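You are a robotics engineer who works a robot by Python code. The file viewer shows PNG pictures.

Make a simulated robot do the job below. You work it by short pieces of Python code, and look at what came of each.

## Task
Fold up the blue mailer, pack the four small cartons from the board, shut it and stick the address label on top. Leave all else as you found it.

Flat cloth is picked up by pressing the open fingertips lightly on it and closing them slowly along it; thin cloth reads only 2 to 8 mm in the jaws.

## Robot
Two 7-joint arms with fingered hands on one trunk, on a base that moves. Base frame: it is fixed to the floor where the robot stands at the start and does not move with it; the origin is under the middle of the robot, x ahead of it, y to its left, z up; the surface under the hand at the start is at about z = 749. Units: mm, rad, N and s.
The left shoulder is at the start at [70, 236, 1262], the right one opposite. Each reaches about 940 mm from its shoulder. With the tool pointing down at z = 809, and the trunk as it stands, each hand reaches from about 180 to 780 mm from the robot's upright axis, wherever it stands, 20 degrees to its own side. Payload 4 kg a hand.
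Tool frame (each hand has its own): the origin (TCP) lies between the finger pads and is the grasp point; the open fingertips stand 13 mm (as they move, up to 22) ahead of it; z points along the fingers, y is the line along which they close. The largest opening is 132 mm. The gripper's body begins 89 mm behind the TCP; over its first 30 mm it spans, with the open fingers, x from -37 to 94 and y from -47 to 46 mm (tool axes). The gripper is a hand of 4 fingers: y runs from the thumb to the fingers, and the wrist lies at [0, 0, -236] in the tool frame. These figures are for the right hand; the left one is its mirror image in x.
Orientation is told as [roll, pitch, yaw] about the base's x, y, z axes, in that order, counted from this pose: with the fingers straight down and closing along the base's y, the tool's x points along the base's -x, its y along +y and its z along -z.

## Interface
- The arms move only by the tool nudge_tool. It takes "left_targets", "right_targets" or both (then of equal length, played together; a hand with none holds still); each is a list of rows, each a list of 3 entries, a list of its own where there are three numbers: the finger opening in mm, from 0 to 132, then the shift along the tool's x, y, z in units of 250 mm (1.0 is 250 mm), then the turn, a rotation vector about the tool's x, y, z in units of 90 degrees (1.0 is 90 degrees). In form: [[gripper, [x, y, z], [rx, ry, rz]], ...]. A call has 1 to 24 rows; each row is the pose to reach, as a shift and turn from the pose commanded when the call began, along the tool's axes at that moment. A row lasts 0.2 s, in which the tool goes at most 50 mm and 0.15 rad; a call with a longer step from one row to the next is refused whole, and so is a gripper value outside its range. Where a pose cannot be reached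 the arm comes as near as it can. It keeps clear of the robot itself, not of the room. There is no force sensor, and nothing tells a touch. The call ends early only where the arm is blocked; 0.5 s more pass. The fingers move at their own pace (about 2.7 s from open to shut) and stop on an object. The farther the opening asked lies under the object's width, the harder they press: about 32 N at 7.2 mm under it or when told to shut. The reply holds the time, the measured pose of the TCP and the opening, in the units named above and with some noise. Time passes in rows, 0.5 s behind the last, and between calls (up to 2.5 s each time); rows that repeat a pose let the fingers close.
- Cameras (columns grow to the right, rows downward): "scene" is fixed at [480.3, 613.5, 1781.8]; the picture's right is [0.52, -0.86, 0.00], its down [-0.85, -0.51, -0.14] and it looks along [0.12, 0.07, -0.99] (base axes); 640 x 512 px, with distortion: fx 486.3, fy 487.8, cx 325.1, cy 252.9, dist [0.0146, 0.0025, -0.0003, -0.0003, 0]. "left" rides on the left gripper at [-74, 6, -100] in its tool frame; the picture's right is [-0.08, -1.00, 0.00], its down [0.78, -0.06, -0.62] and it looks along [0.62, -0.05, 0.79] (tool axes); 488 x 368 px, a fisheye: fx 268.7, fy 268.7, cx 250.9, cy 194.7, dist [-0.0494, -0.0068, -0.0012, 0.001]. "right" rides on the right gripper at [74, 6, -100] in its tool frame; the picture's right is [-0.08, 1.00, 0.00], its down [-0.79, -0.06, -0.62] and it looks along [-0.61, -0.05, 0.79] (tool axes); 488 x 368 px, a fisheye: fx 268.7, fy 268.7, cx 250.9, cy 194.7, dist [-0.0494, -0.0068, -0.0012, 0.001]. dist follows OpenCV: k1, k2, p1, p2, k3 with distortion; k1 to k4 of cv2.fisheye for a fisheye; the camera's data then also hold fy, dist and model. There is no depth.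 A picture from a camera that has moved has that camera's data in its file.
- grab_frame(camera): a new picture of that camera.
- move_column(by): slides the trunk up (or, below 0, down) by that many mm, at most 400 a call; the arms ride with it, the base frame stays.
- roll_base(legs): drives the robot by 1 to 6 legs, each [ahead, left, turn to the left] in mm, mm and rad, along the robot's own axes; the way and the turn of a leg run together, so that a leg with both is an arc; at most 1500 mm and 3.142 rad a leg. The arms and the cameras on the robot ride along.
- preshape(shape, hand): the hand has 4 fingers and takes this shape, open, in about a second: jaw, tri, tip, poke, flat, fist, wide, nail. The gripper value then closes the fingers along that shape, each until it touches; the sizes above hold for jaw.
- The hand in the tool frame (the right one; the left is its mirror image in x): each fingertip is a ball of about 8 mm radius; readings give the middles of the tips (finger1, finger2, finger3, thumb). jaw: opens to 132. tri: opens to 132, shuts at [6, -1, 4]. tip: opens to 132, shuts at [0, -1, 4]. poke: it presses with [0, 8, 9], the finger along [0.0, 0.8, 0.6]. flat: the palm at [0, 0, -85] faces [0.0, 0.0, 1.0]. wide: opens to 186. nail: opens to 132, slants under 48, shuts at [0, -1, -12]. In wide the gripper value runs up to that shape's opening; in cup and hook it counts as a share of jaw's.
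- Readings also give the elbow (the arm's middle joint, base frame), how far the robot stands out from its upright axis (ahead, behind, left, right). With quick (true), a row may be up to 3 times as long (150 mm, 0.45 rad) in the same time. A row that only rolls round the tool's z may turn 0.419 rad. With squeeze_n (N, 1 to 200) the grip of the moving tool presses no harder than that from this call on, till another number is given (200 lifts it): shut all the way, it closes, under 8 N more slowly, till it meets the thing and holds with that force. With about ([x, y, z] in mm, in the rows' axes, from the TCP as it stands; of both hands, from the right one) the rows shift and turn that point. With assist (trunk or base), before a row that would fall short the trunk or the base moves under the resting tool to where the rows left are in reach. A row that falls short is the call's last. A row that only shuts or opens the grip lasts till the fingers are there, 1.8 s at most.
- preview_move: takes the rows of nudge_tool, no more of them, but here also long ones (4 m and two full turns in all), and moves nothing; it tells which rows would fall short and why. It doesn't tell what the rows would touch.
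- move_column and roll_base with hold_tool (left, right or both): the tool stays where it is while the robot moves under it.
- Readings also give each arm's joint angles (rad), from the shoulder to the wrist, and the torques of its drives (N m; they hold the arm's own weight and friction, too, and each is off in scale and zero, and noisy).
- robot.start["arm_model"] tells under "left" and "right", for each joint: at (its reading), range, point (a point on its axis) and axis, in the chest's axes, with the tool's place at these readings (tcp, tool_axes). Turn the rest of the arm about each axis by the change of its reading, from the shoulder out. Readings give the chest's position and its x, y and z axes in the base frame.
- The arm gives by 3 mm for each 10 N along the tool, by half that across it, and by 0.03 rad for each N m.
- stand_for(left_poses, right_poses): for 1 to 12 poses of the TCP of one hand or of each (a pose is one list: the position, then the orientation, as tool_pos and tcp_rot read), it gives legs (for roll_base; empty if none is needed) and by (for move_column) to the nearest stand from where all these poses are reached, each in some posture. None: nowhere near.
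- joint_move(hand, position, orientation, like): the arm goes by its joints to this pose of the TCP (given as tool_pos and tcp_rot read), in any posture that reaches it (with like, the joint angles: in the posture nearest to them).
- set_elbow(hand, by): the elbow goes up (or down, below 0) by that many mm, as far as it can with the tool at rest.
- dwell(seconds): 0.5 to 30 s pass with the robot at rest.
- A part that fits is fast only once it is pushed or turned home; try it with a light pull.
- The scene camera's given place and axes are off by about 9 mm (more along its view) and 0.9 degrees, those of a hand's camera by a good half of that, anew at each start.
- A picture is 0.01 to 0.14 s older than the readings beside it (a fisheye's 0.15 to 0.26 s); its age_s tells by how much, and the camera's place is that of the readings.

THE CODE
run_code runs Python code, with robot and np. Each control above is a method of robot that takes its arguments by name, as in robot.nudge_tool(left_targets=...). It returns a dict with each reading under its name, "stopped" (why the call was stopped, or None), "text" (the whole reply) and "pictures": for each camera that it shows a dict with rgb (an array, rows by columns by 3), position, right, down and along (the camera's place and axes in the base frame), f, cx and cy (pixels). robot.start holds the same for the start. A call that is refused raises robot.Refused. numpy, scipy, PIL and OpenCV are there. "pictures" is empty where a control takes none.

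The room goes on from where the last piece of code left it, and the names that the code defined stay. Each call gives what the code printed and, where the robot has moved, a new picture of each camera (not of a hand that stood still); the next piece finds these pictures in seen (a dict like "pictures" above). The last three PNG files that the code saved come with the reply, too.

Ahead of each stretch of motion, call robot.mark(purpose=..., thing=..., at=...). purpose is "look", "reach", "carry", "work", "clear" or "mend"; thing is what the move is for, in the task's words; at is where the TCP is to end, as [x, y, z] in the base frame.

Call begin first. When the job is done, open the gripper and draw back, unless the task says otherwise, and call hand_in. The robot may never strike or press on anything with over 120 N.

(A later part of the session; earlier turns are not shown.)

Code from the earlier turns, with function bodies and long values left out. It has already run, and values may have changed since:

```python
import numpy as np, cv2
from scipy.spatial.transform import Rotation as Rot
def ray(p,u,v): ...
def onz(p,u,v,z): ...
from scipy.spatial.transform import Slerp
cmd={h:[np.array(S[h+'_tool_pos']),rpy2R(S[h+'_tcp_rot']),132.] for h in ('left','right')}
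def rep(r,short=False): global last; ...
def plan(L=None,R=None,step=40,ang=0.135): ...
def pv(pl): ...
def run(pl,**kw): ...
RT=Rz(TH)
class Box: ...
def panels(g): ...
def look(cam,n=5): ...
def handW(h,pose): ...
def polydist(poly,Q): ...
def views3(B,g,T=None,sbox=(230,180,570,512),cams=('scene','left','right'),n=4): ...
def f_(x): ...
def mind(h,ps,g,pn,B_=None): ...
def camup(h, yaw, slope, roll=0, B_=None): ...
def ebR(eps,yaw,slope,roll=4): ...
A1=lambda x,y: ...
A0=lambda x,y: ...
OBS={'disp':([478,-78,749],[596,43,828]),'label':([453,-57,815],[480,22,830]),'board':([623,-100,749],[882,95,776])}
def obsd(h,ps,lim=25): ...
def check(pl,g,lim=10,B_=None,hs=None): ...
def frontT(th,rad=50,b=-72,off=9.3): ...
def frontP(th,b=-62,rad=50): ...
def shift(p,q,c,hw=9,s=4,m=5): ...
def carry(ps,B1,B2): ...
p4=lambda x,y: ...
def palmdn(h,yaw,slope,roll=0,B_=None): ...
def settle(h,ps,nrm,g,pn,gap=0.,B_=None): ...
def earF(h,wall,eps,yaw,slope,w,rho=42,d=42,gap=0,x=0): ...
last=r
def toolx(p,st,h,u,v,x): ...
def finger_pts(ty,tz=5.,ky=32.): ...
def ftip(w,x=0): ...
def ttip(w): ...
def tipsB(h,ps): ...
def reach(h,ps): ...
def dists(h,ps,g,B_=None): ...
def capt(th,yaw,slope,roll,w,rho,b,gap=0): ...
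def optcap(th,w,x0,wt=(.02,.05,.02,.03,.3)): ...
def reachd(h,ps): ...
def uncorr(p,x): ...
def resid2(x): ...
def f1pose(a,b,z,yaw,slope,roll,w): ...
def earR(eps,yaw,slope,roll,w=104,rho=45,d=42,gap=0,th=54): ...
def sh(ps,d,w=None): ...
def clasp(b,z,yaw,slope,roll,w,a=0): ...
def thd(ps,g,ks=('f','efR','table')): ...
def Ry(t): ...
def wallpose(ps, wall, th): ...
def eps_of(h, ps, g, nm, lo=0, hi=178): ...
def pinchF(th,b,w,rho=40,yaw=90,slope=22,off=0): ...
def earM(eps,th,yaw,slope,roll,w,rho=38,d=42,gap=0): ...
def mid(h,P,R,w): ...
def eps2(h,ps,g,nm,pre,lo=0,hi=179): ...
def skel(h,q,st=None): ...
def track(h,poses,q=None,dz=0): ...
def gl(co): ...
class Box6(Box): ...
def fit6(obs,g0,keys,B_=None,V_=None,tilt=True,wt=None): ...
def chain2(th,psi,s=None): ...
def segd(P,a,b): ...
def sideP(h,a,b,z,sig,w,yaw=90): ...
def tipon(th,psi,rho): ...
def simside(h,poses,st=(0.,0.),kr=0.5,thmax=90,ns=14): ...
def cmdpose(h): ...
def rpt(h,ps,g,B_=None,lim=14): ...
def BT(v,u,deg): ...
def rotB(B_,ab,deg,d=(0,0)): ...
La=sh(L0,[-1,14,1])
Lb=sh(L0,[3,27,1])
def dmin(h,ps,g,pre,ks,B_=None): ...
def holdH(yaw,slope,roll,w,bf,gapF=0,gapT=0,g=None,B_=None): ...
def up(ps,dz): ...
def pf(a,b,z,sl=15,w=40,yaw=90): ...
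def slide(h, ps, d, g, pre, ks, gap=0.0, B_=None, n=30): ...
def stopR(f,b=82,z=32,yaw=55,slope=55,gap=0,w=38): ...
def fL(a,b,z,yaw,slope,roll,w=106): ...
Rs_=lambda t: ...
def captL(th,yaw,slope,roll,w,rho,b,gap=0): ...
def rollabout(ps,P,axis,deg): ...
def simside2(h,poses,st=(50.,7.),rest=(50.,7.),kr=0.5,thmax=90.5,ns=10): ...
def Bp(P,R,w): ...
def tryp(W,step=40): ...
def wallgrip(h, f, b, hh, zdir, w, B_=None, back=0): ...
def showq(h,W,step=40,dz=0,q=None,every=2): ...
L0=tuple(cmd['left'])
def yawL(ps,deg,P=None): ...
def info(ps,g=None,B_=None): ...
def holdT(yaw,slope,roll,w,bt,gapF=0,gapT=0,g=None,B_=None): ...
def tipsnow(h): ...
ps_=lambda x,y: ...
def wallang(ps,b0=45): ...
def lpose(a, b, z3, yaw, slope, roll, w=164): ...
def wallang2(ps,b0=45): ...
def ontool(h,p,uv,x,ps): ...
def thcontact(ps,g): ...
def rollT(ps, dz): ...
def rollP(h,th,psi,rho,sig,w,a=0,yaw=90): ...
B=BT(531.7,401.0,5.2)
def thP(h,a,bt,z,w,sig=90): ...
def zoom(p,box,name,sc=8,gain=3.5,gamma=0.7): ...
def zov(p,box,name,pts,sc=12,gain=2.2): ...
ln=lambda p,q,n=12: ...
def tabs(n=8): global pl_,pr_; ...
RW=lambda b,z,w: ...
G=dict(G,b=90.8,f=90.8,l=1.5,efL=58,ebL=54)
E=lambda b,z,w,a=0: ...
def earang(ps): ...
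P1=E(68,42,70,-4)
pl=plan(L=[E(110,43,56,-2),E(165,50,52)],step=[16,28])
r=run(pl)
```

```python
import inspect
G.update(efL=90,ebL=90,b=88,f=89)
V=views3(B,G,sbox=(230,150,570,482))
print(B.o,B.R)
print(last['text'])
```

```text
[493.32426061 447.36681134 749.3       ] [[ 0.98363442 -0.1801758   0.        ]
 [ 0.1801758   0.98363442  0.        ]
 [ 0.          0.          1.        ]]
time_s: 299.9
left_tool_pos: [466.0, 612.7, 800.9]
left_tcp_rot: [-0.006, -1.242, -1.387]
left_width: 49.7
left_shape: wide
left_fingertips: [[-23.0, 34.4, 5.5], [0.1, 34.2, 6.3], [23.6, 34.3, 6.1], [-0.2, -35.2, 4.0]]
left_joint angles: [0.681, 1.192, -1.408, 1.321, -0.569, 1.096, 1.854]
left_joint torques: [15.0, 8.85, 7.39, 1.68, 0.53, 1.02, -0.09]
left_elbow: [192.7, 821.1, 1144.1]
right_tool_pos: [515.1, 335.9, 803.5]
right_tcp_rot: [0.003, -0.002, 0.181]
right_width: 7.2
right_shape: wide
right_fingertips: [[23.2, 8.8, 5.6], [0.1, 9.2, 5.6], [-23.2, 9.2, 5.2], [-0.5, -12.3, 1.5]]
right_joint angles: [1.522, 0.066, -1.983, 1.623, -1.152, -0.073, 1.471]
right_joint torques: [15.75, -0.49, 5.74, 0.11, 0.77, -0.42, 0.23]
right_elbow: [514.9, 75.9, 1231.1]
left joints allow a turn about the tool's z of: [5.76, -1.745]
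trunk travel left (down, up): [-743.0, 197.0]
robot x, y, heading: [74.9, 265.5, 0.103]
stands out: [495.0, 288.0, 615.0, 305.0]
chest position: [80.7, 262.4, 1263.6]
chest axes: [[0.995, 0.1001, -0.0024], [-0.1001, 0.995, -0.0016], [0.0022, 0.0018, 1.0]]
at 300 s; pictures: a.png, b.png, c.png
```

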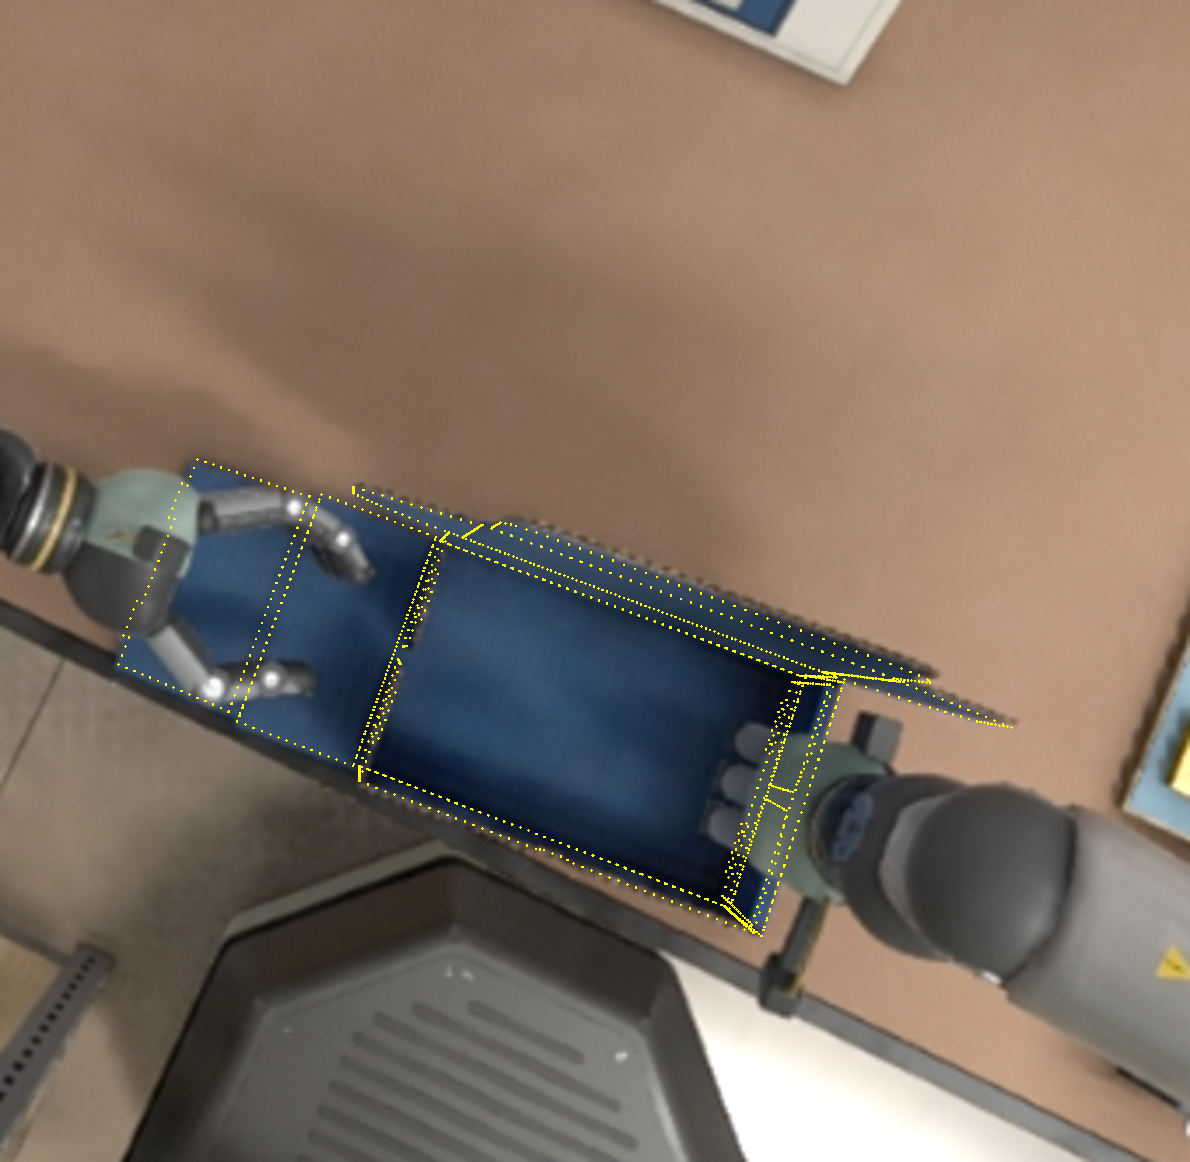

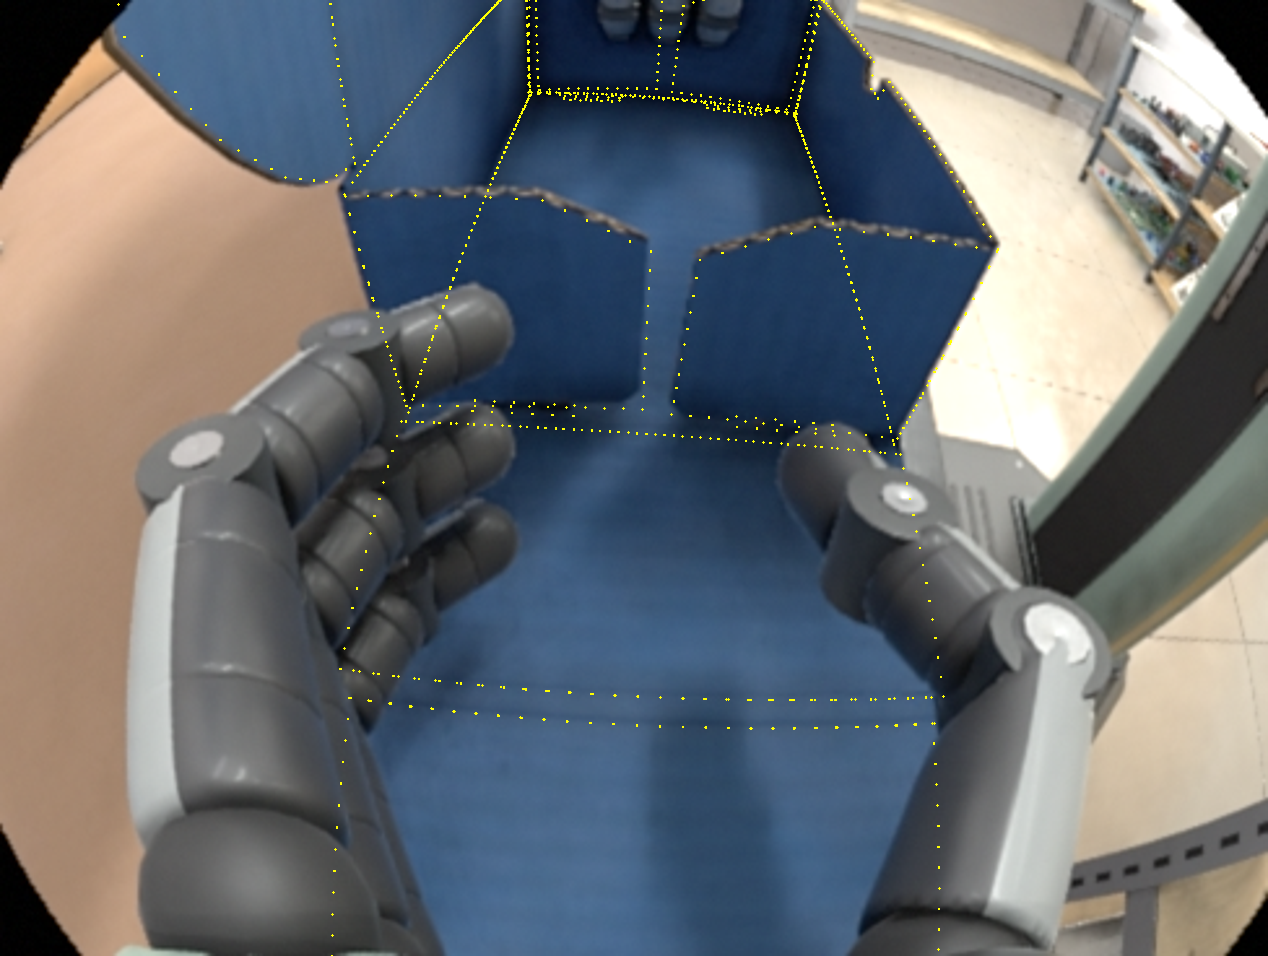

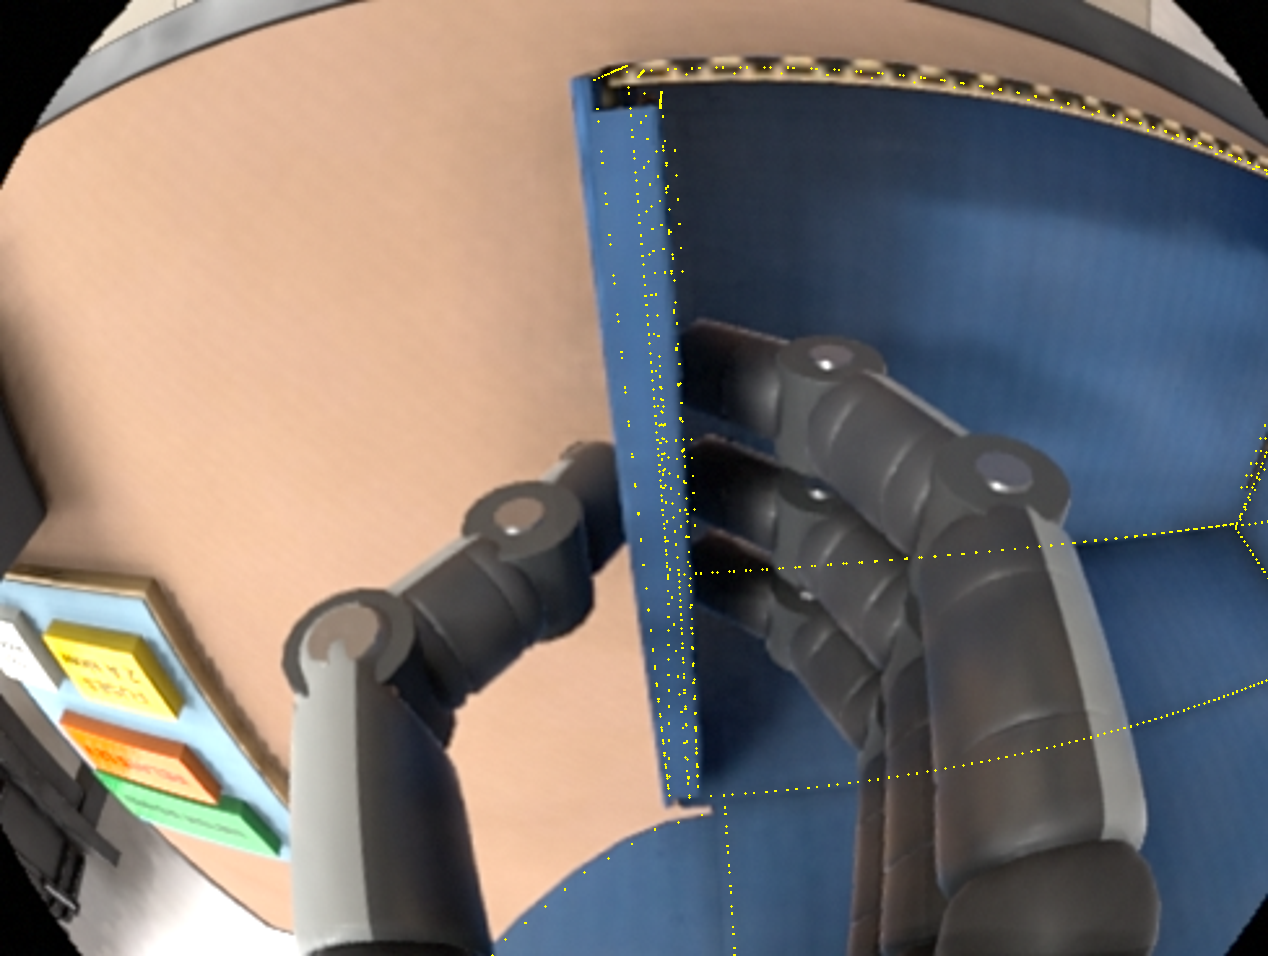

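```python
def tiltB(deg):
    Q=Rot.from_rotvec(np.radians(deg)*(B.R@np.array([1.,0,0]))).as_matrix(); c=B.p(0,-119.5,0)
    import copy
    b2=copy.copy(B); b2.o=c+Q@(B.o-c); b2.R=Q@B.R; return b2
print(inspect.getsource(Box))
def minz(h,ps):
    n,C,r_=handW(h,ps); k=(C[:,2]-r_).argmin(); return str(n[k]),round(float(C[k,2]-r_[k]-749.3),1)
L0=tuple(cmd['left']); Rr0=tuple(cmd['right'])
Lb=sideP('left',0,305,78,30,44)
from scipy.spatial.transform import Slerp
def rmix(Ra,Rb,t): return Slerp([0,1],Rot.from_matrix([Ra,Rb]))(t).as_matrix()
La=mid('left',(0,235,70),rmix(L0[1],Lb[1],0.5),48)
pl=plan(L=[La,Lb],step=30)
print(len(pl['left']))
for i,ps in enumerate(pl['left']):
    print(i,B.inv(ps[0]).round(),minz('left',ps),rpt('left',ps,G,lim=20),obsd('left',ps),reach('left',ps))
pv(pl)
```

```text
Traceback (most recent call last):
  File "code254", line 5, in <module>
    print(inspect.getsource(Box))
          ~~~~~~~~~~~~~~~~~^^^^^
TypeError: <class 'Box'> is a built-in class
at 300 s; pictures: none, as the robot has not moved
```

```python
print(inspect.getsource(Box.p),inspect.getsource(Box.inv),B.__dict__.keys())
def minz(h,ps):
    n,C,r_=handW(h,ps); k=(C[:,2]-r_).argmin(); return str(n[k]),round(float(C[k,2]-r_[k]-749.3),1)
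L0=tuple(cmd['left']); Rr0=tuple(cmd['right'])
Lb=sideP('left',0,305,78,30,44)
from scipy.spatial.transform import Slerp
def rmix(Ra,Rb,t): return Slerp([0,1],Rot.from_matrix([Ra,Rb]))(t).as_matrix()
La=mid('left',(0,235,70),rmix(L0[1],Lb[1],0.5),48)
pl=plan(L=[La,Lb],step=30)
print(len(pl['left']))
for i,ps in enumerate(pl['left']):
    print(i,B.inv(ps[0]).round(),minz('left',ps),rpt('left',ps,G,lim=20),obsd('left',ps),reach('left',ps))
pv(pl)
```

```text
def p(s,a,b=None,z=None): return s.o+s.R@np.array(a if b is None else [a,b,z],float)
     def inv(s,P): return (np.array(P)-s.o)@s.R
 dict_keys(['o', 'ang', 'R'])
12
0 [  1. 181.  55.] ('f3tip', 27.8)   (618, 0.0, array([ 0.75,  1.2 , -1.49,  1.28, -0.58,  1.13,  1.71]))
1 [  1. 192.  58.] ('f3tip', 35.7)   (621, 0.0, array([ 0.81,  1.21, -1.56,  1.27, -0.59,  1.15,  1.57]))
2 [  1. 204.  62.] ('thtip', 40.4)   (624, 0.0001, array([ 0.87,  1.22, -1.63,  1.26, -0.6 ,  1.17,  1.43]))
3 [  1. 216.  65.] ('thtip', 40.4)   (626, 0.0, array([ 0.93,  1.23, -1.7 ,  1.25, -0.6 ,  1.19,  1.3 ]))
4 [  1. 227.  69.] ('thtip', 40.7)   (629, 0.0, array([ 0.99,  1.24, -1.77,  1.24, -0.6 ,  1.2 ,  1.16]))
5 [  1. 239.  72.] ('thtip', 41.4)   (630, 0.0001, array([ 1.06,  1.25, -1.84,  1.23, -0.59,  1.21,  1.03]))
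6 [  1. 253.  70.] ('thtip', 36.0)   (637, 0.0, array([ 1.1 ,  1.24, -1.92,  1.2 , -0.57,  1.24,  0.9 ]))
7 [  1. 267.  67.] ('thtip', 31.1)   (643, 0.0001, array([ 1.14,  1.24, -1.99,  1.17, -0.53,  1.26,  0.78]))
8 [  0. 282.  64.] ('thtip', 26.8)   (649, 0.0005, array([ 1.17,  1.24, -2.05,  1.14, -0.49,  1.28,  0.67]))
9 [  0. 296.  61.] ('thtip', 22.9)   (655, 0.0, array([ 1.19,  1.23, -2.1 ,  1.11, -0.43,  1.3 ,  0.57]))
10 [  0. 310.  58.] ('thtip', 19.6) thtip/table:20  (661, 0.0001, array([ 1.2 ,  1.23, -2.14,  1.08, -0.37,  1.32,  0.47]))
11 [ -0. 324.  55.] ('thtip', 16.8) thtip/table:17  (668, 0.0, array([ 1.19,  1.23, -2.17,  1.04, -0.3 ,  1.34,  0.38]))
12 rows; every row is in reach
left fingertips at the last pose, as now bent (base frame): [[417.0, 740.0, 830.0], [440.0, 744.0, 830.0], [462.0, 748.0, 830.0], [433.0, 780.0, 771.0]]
at 300 s; pictures: scene
```

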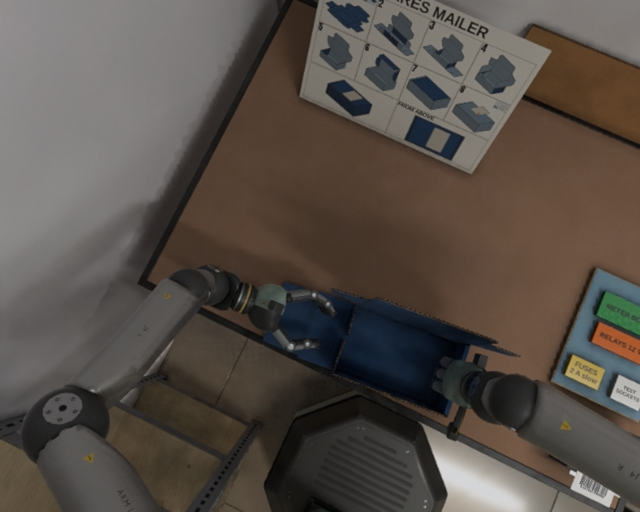

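```python
print(OBS)
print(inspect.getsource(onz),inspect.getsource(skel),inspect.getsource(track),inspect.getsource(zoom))
p=look('scene',6)
zoom(p,(0,200,280,512),'a.png',3.6,2.2)
```

```text
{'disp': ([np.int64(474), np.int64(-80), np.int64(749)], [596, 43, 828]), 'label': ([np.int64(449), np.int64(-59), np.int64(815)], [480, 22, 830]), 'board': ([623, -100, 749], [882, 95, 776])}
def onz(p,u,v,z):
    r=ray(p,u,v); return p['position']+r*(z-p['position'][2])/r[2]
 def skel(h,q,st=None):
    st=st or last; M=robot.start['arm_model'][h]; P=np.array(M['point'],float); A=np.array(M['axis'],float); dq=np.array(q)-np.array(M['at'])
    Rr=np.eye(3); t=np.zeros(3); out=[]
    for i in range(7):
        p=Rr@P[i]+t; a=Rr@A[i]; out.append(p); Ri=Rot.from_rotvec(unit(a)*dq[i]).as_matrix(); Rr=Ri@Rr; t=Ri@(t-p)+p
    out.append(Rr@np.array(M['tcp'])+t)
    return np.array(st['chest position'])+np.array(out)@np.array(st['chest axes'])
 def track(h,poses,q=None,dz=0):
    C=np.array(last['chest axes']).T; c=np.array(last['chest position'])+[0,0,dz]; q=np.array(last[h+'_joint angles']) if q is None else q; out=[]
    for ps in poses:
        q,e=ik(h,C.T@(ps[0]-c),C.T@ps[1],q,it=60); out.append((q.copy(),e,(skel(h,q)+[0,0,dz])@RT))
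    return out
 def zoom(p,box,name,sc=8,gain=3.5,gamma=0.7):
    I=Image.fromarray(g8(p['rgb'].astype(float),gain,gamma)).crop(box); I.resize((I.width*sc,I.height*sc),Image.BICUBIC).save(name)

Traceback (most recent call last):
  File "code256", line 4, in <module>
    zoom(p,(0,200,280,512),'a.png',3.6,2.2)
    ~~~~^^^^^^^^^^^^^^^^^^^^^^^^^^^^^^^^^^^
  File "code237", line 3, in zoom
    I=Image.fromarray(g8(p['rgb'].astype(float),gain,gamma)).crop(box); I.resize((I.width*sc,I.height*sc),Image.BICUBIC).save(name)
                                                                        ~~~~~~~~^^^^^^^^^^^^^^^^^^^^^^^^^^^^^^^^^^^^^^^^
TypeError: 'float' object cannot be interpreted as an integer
at 300 s; pictures: none, as the robot has not moved
```

```python
zoom(p,(0,200,280,512),'a.png',4,2.2)
zoom(p,(0,0,640,512),'b.png',2,2.0)
for i,(q,e,S) in enumerate(track('left',pl['left'])):
    print(i,'elbow',S[3].round(),'j5',S[4].round(),'j6',S[5].round(),'j7',S[6].round())
```

```text
0 elbow [ 273.  800. 1151.] j5 [480. 810. 960.] j6 [499. 803. 884.] j7 [503. 751. 866.]
1 elbow [ 276.  802. 1159.] j5 [482. 818. 967.] j6 [500. 814. 891.] j7 [504. 762. 872.]
2 elbow [ 278.  804. 1167.] j5 [483. 825. 974.] j6 [501. 824. 898.] j7 [504. 773. 878.]
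3 elbow [ 280.  805. 1174.] j5 [484. 833. 982.] j6 [502. 834. 905.] j7 [504. 783. 884.]
4 elbow [ 281.  807. 1182.] j5 [484. 841. 989.] j6 [502. 844. 912.] j7 [504. 794. 891.]
5 elbow [ 282.  808. 1189.] j5 [484. 848. 996.] j6 [501. 854. 920.] j7 [503. 804. 897.]
6 elbow [ 285.  808. 1192.] j5 [483. 857. 997.] j6 [499. 866. 921.] j7 [502. 817. 897.]
7 elbow [ 287.  808. 1194.] j5 [480. 867. 997.] j6 [497. 879. 921.] j7 [500. 829. 897.]
8 elbow [ 289.  807. 1196.] j5 [476. 876. 997.] j6 [495. 891. 922.] j7 [497. 842. 897.]
9 elbow [ 290.  807. 1197.] j5 [471. 886. 996.] j6 [491. 903. 922.] j7 [495. 855. 896.]
10 elbow [ 290.  807. 1197.] j5 [466. 895. 995.] j6 [488. 915. 922.] j7 [492. 868. 895.]
11 elbow [ 289.  807. 1196.] j5 [459. 905. 993.] j6 [484. 928. 922.] j7 [488. 880. 895.]
at 300 s; pictures: a.png, b.png
```

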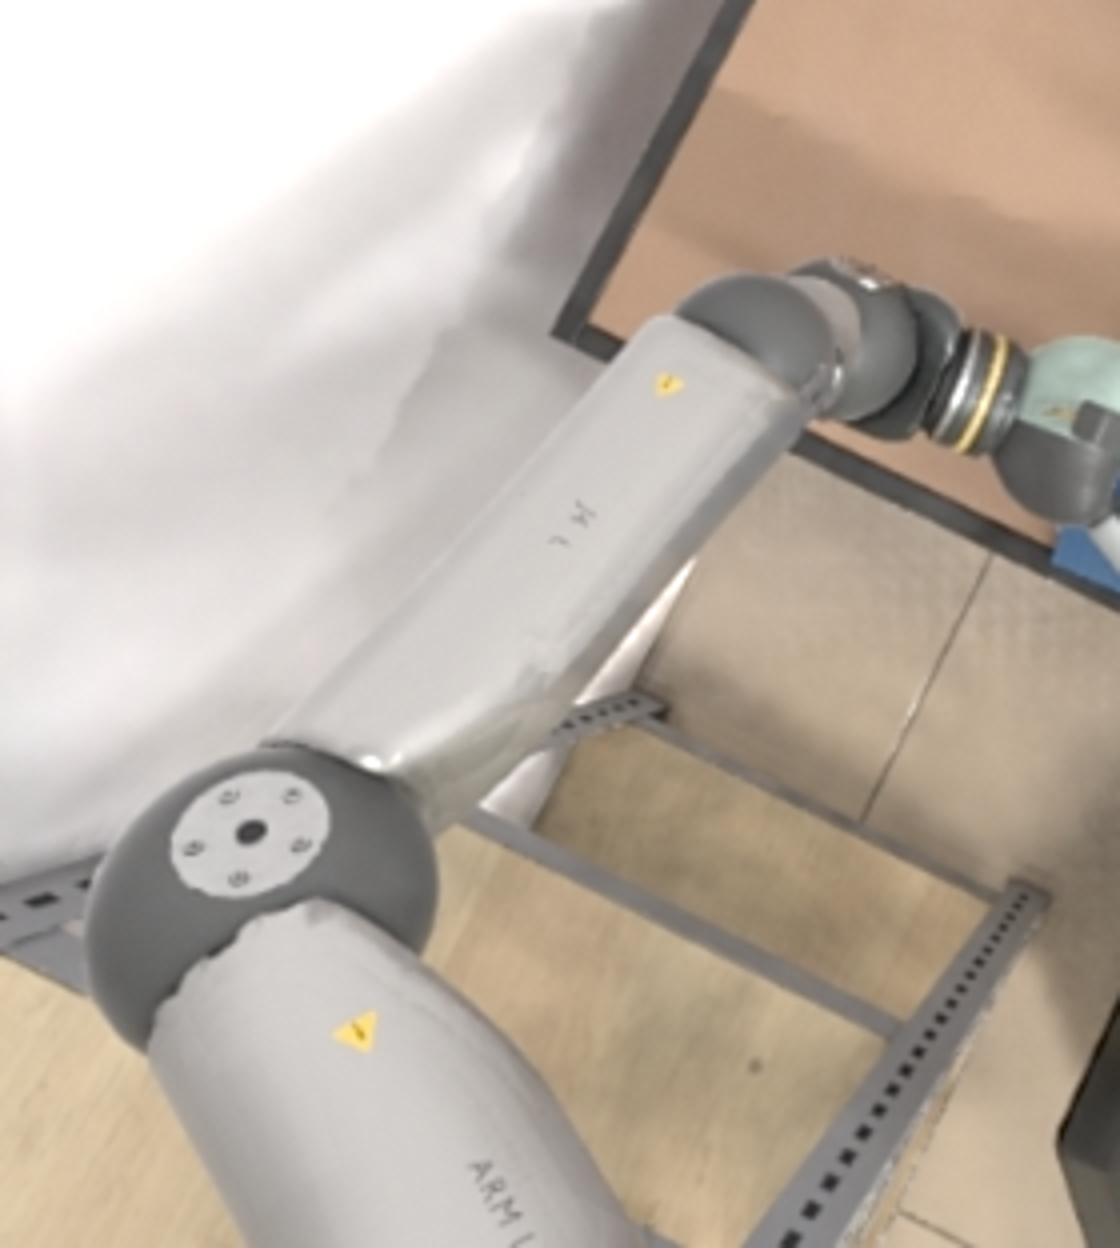

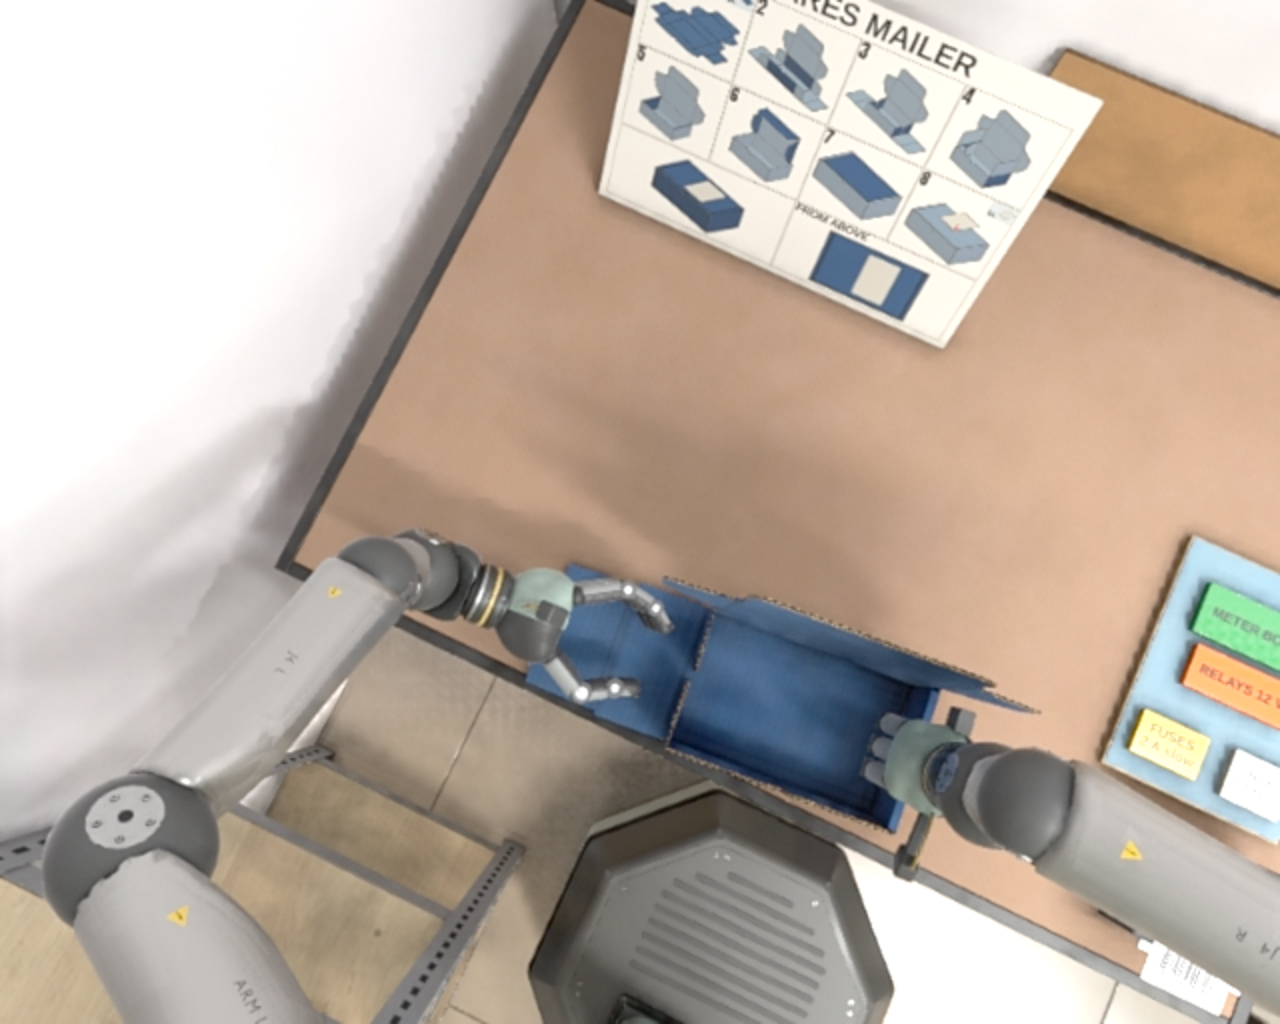

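```python
for x,y in ((692,575),(645,685),(570,745),(535,828)):
    print((onz(p,x/4,200+y/4,0)@RT).round())
for x,y in ((552,333),(722,0)):
    print('table edge',(onz(p,x/4,200+y/4,749)@RT).round())
print((p['position']@RT).round())
```

```text
[ 217. 1033.    0.]
[ 113. 1025.    0.]
[  38. 1061.    0.]
[ -38. 1054.    0.]
table edge [431. 962. 749.]
table edge [632. 966. 749.]
[ 537.  557. 1793.]
at 300 s; pictures: none, as the robot has not moved
```

```python
Lb=sideP('left',0,297,76,30,44)
La=mid('left',(0,232,70),rmix(L0[1],Lb[1],0.52),48)
RTl=lambda deg,dz=0:rollabout(RW(-115.5,50+dz,0),(0,-119.5,0),(1,0,0),deg)
assert np.linalg.norm(RTl(0)[0]-cmd['right'][0])<0.01
print(B.inv(RTl(16)[0]),reach('right',RTl(16)),obsd('right',RTl(16)))
pl=plan(L=[La,Lb,None,None,None,None],R=[None,None,RTl(3),RTl(8),RTl(13),RTl(16)],step=30)
for d in (0,4,8,12,14,16):
    print(d,rpt('left',Lb,G,tiltB(d),lim=30))
print([ (S[3][0].round(),S[5][1].round()) for q,e,S in track('left',pl['left'])][-1])
pv(pl)
```

```text
[  -0.         -129.43682101   49.16563422] (445, 0.0, array([ 1.46,  0.34, -1.96,  1.76, -0.89, -0.11,  1.28])) 
0 thtip/table:15
4 thtip/table:15
8 thtip/table:15 f1tip/iL:24
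12 thtip/table:15 f3tip/iL:23
14 thtip/table:15
16 thtip/table:15
(np.float64(288.0), np.float64(920.0))
17 rows; every row is in reach
left fingertips at the last pose, as now bent (base frame): [[418.0, 732.0, 828.0], [441.0, 736.0, 828.0], [464.0, 740.0, 828.0], [434.0, 772.0, 769.0]]
right fingertips at the last pose, as now bent (base frame): [[492.0, 327.0, 796.0], [514.0, 331.0, 796.0], [537.0, 335.0, 796.0], [518.0, 310.0, 793.0]]
at 300 s; pictures: scene
```

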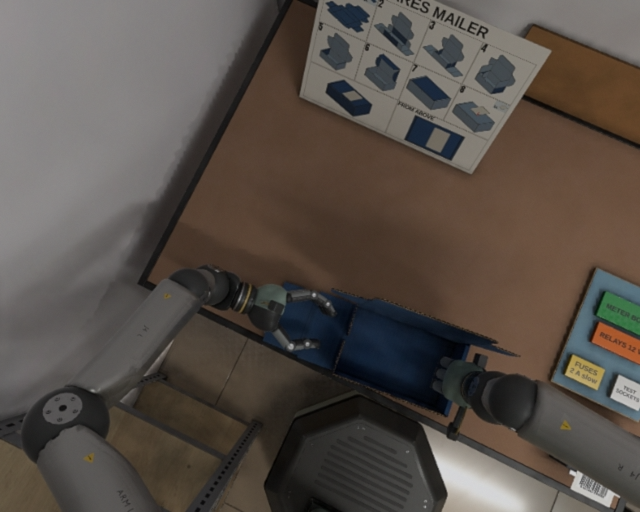

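```python
robot.mark(purpose='reach',thing='left side panel of the mailer',at=[float(x) for x in Lb[0]])
r=run(pl)
print(r['left_elbow'],(np.array(r['left_elbow'])@RT).round())
V=views3(tiltB(16),G,sbox=(200,150,540,482))
```

```text
t 304.4 stopped None
  >> left joints allow a turn about the tool's z of: [4.887, -3.665]
  >> right joints allow a turn about the tool's z of: [1.92, -4.538]
  left pos [438.5 758.2 801.6] err [ 2.2 -0.3 -0.2] rot err [0.    0.005 0.002] w 44.2 elbow [ 212.  832. 1198.] q [ 1.18  1.25 -2.11  1.09 -0.42  1.29  0.3 ]
  right pos [518.  323.2 802.4] err [1.4 3.2 3.9] rot err [ 0.001  0.001 -0.004] w 7.2 elbow [ 510.  -27. 1216.] q [ 1.46  0.35 -1.95  1.78 -0.91 -0.11  1.29]
[211.8, 832.1, 1197.9] [ 286.  810. 1198.]
at 304 s; pictures: scene, right, left, a.png, b.png, c.png
```

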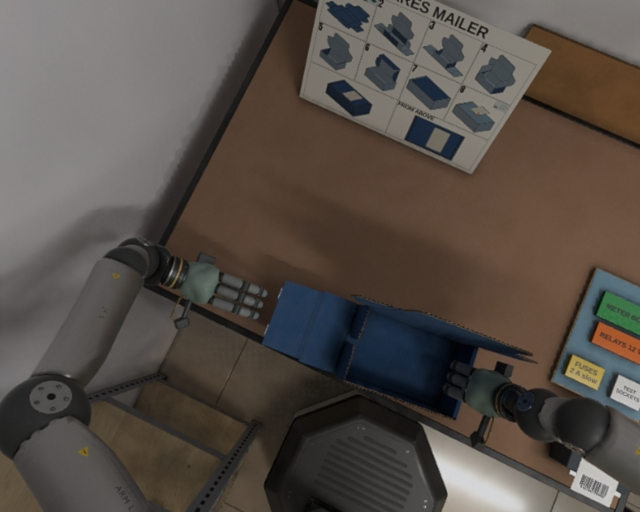

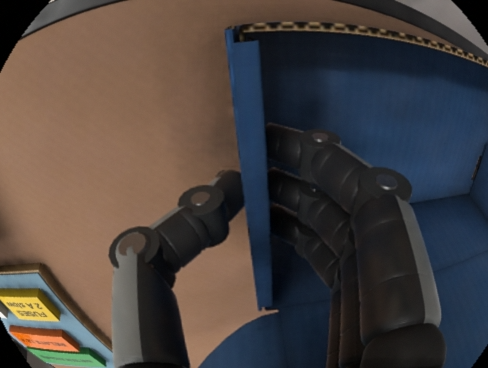

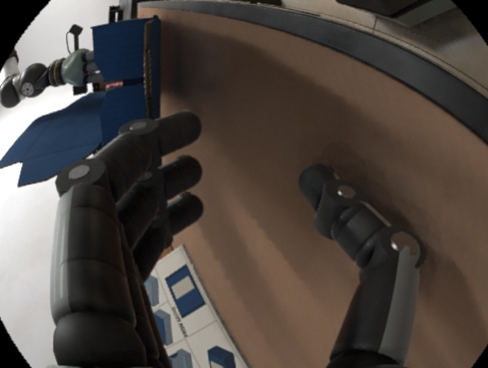

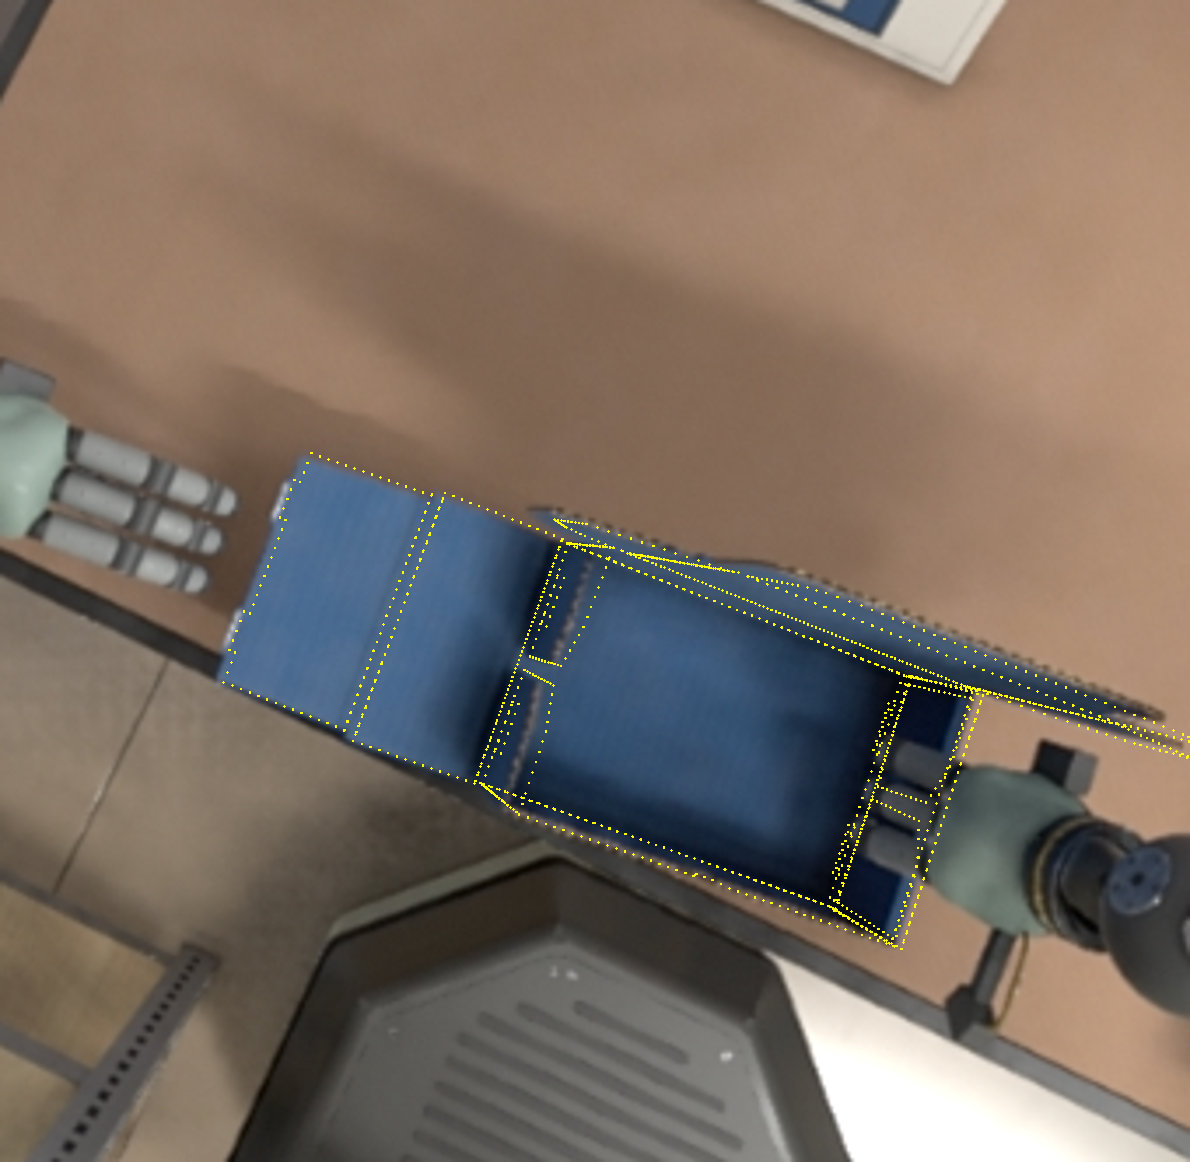

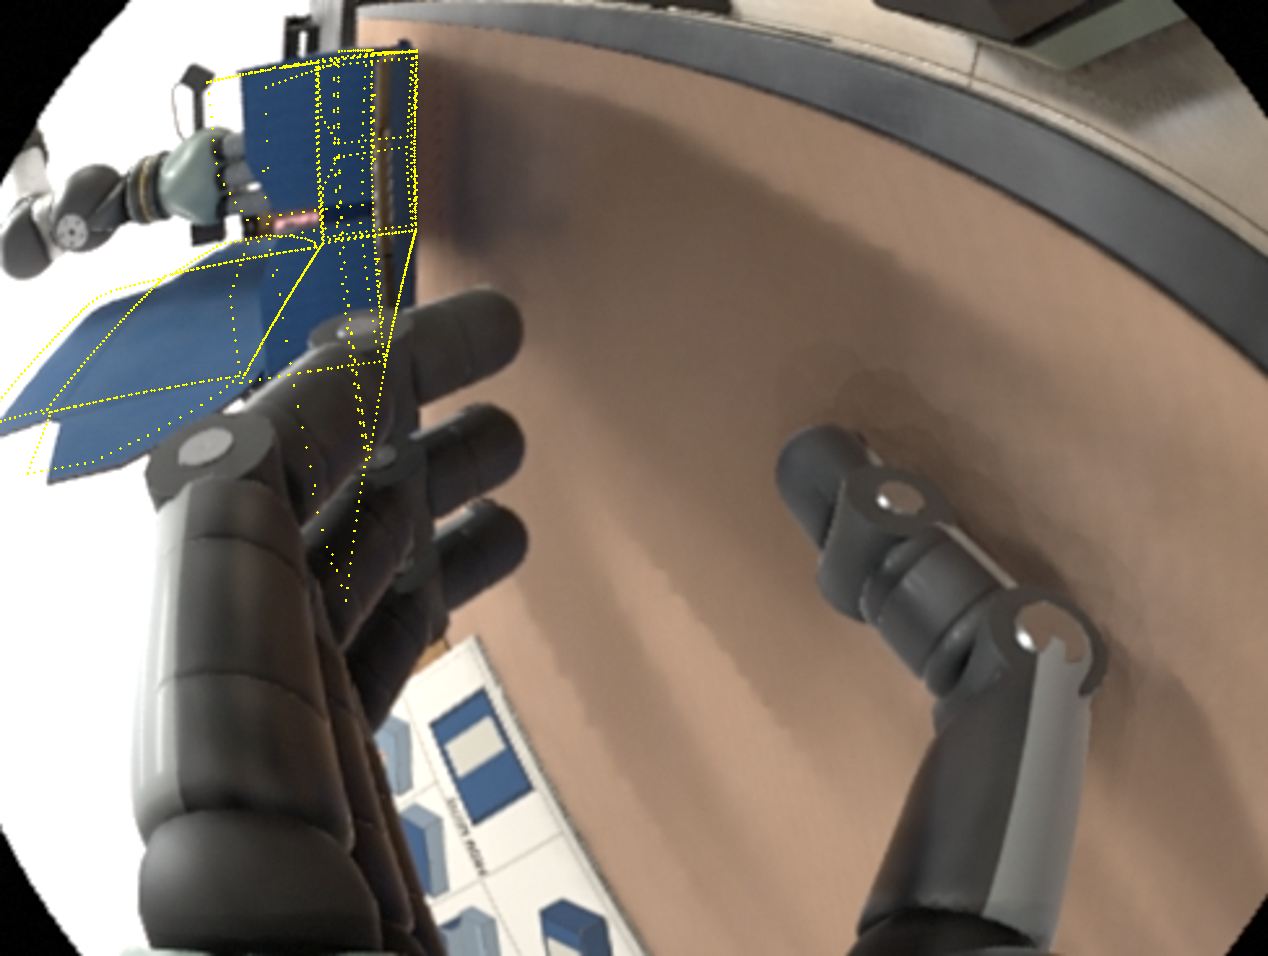

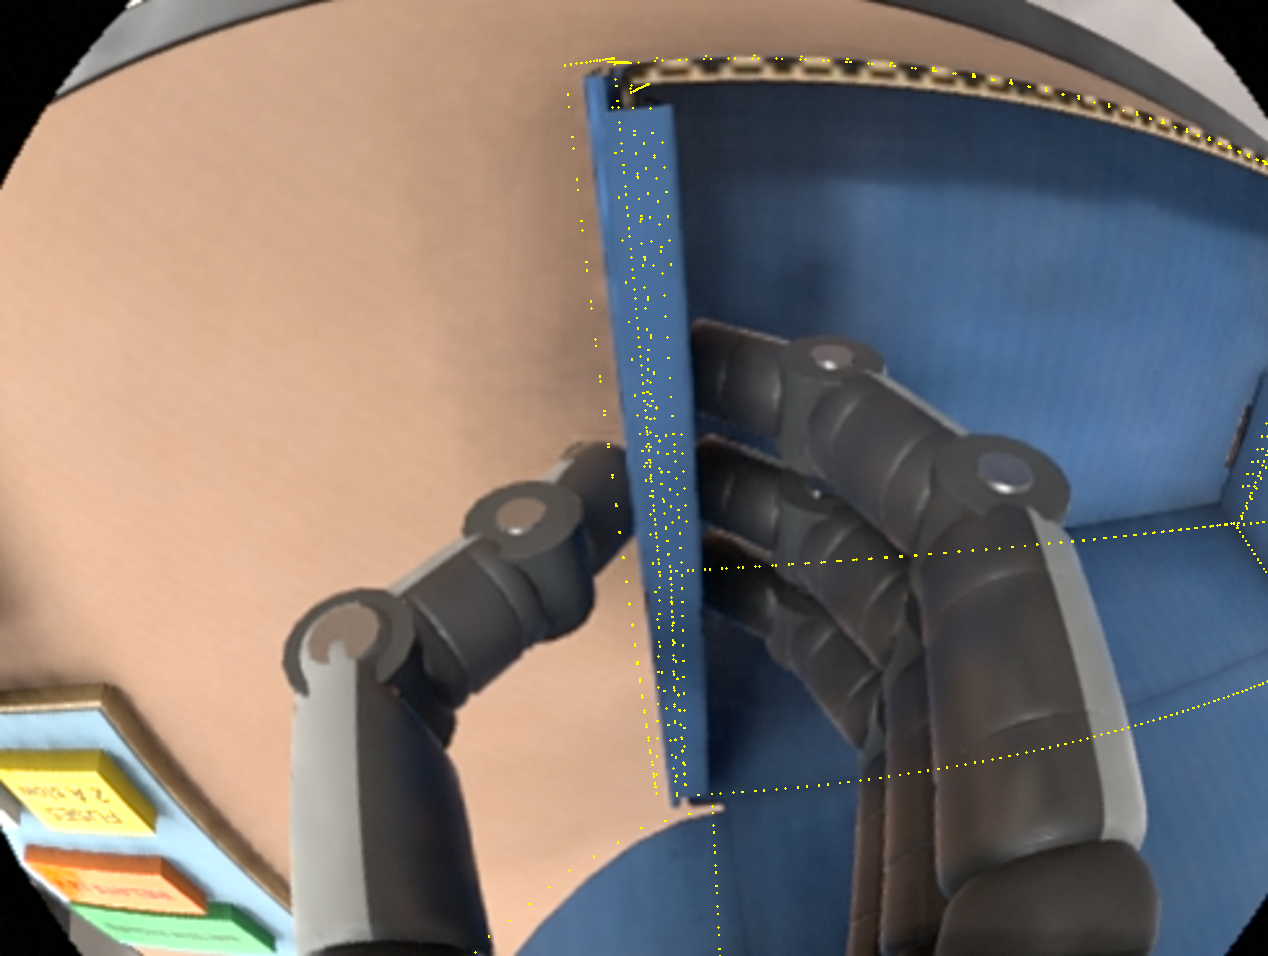

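```python
pL=V['left']; pS=V['scene']
def onb(p,u,v,b):
    r=ray(p,u,v)@B.R; o=B.inv(p['position']); return o+r*(b-o[1])/r[1]
for x,y in ((383,70),(384,150),(386,230),(390,300)):
    print([onb(pL,x/2.6,y/2.6,b).round(1) for b in (262,268)])
print('ear top front',[onb(pL,242/2.6,70/2.6,b).round(1) for b in (95,100,105)])
print('cam',B.inv(pL['position']).round())
zoom(pL,(60,0,220,160),'a.png',7,2.5)
print(B.inv(onz(pS,200+218/3.5,150+680/3.5,749.3+80)),B.inv(onz(pS,200+303/3.5,150+455/3.5,749.3+80)))
```

```text
[array([-65.4, 262. ,  86.1]), array([-65.6, 268. ,  87. ])]
[array([-48.8, 262. ,  85.7]), array([-49.7, 268. ,  86.7])]
[array([-32.1, 262. ,  85.8]), array([-33.7, 268. ,  86.8])]
[array([-16.8, 262. ,  85.8]), array([-19.1, 268. ,  86.8])]
ear top front [array([-73.2,  95. , 120.4]), array([-73.1, 100. , 120.2]), array([-73., 105., 120.])]
cam [-68. 398. 108.]
[-69.09526621 261.36199613  80.        ] [ 64.29452558 261.98489191  80.        ]
at 304 s; pictures: a.png
```

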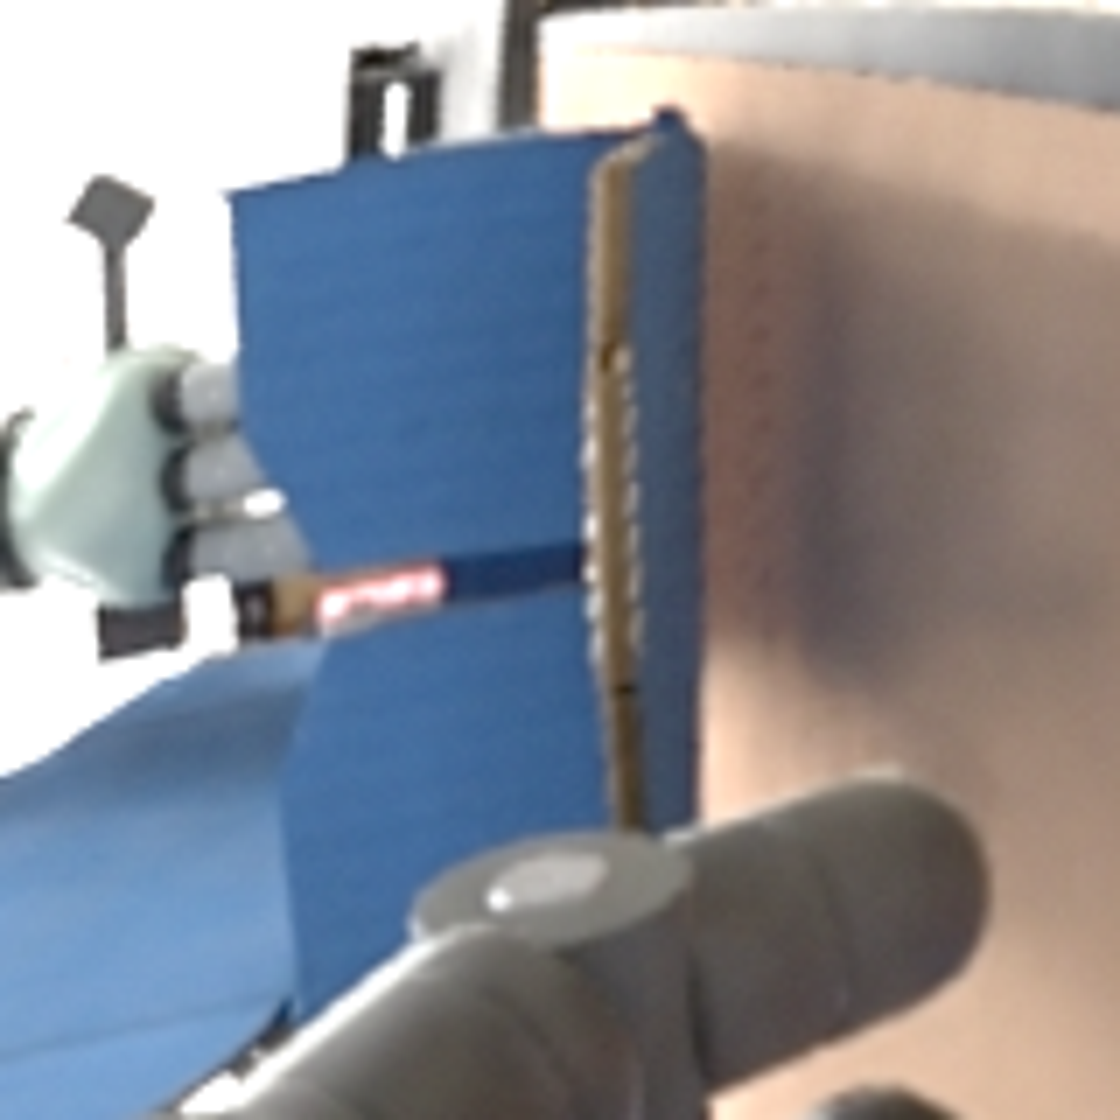

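```python
n_,C_,r_=handW('left',sideP('left',0,250,74,30,44)); Q=B.inv(C_)
for nm,q,rr in zip(n_,Q,r_):
    if nm.startswith('f2') or nm.startswith('th'): print(nm,q.round(),round(float(rr),1))
print([np.round(tipon(*x)) for x in ((53,6,65),(66,6,64),(80,7,62),(90,9,60))])
```

```text
f2 [ -0. 330. 123.] 11.0
f2 [ -0. 319. 121.] 10.9
f2 [ -0. 308. 120.] 10.8
f2 [ -0. 297. 118.] 10.6
f2 [ -0. 285. 117.] 10.5
f2 [ -0. 280. 111.] 10.2
f2 [ -0. 274. 106.] 10.0
f2 [ -0. 268. 101.] 9.8
f2 [ -0. 262.  95.] 9.5
f2 [ -0. 259.  90.] 9.1
f2 [ -0. 256.  85.] 8.8
f2 [ -0. 253.  79.] 8.4
f2tip [ -0. 250.  74.] 8.0
th [ -0. 362.  67.] 11.0
th [ -0. 356.  58.] 10.9
th [ -0. 349.  49.] 10.8
th [ -0. 342.  40.] 10.6
th [ -0. 335.  31.] 10.5
th [ -0. 327.  29.] 10.2
th [ -0. 319.  27.] 10.0
th [ -0. 311.  26.] 9.8
th [ -0. 303.  24.] 9.5
th [ -0. 298.  23.] 9.1
th [ -0. 293.  23.] 8.8
th [ -0. 287.  22.] 8.4
thtip [ -0. 282.  21.] 8.0
[array([208., 117.]), array([179., 134.]), array([144., 143.]), array([117., 143.])]
at 304 s; pictures: none, as the robot has not moved
```

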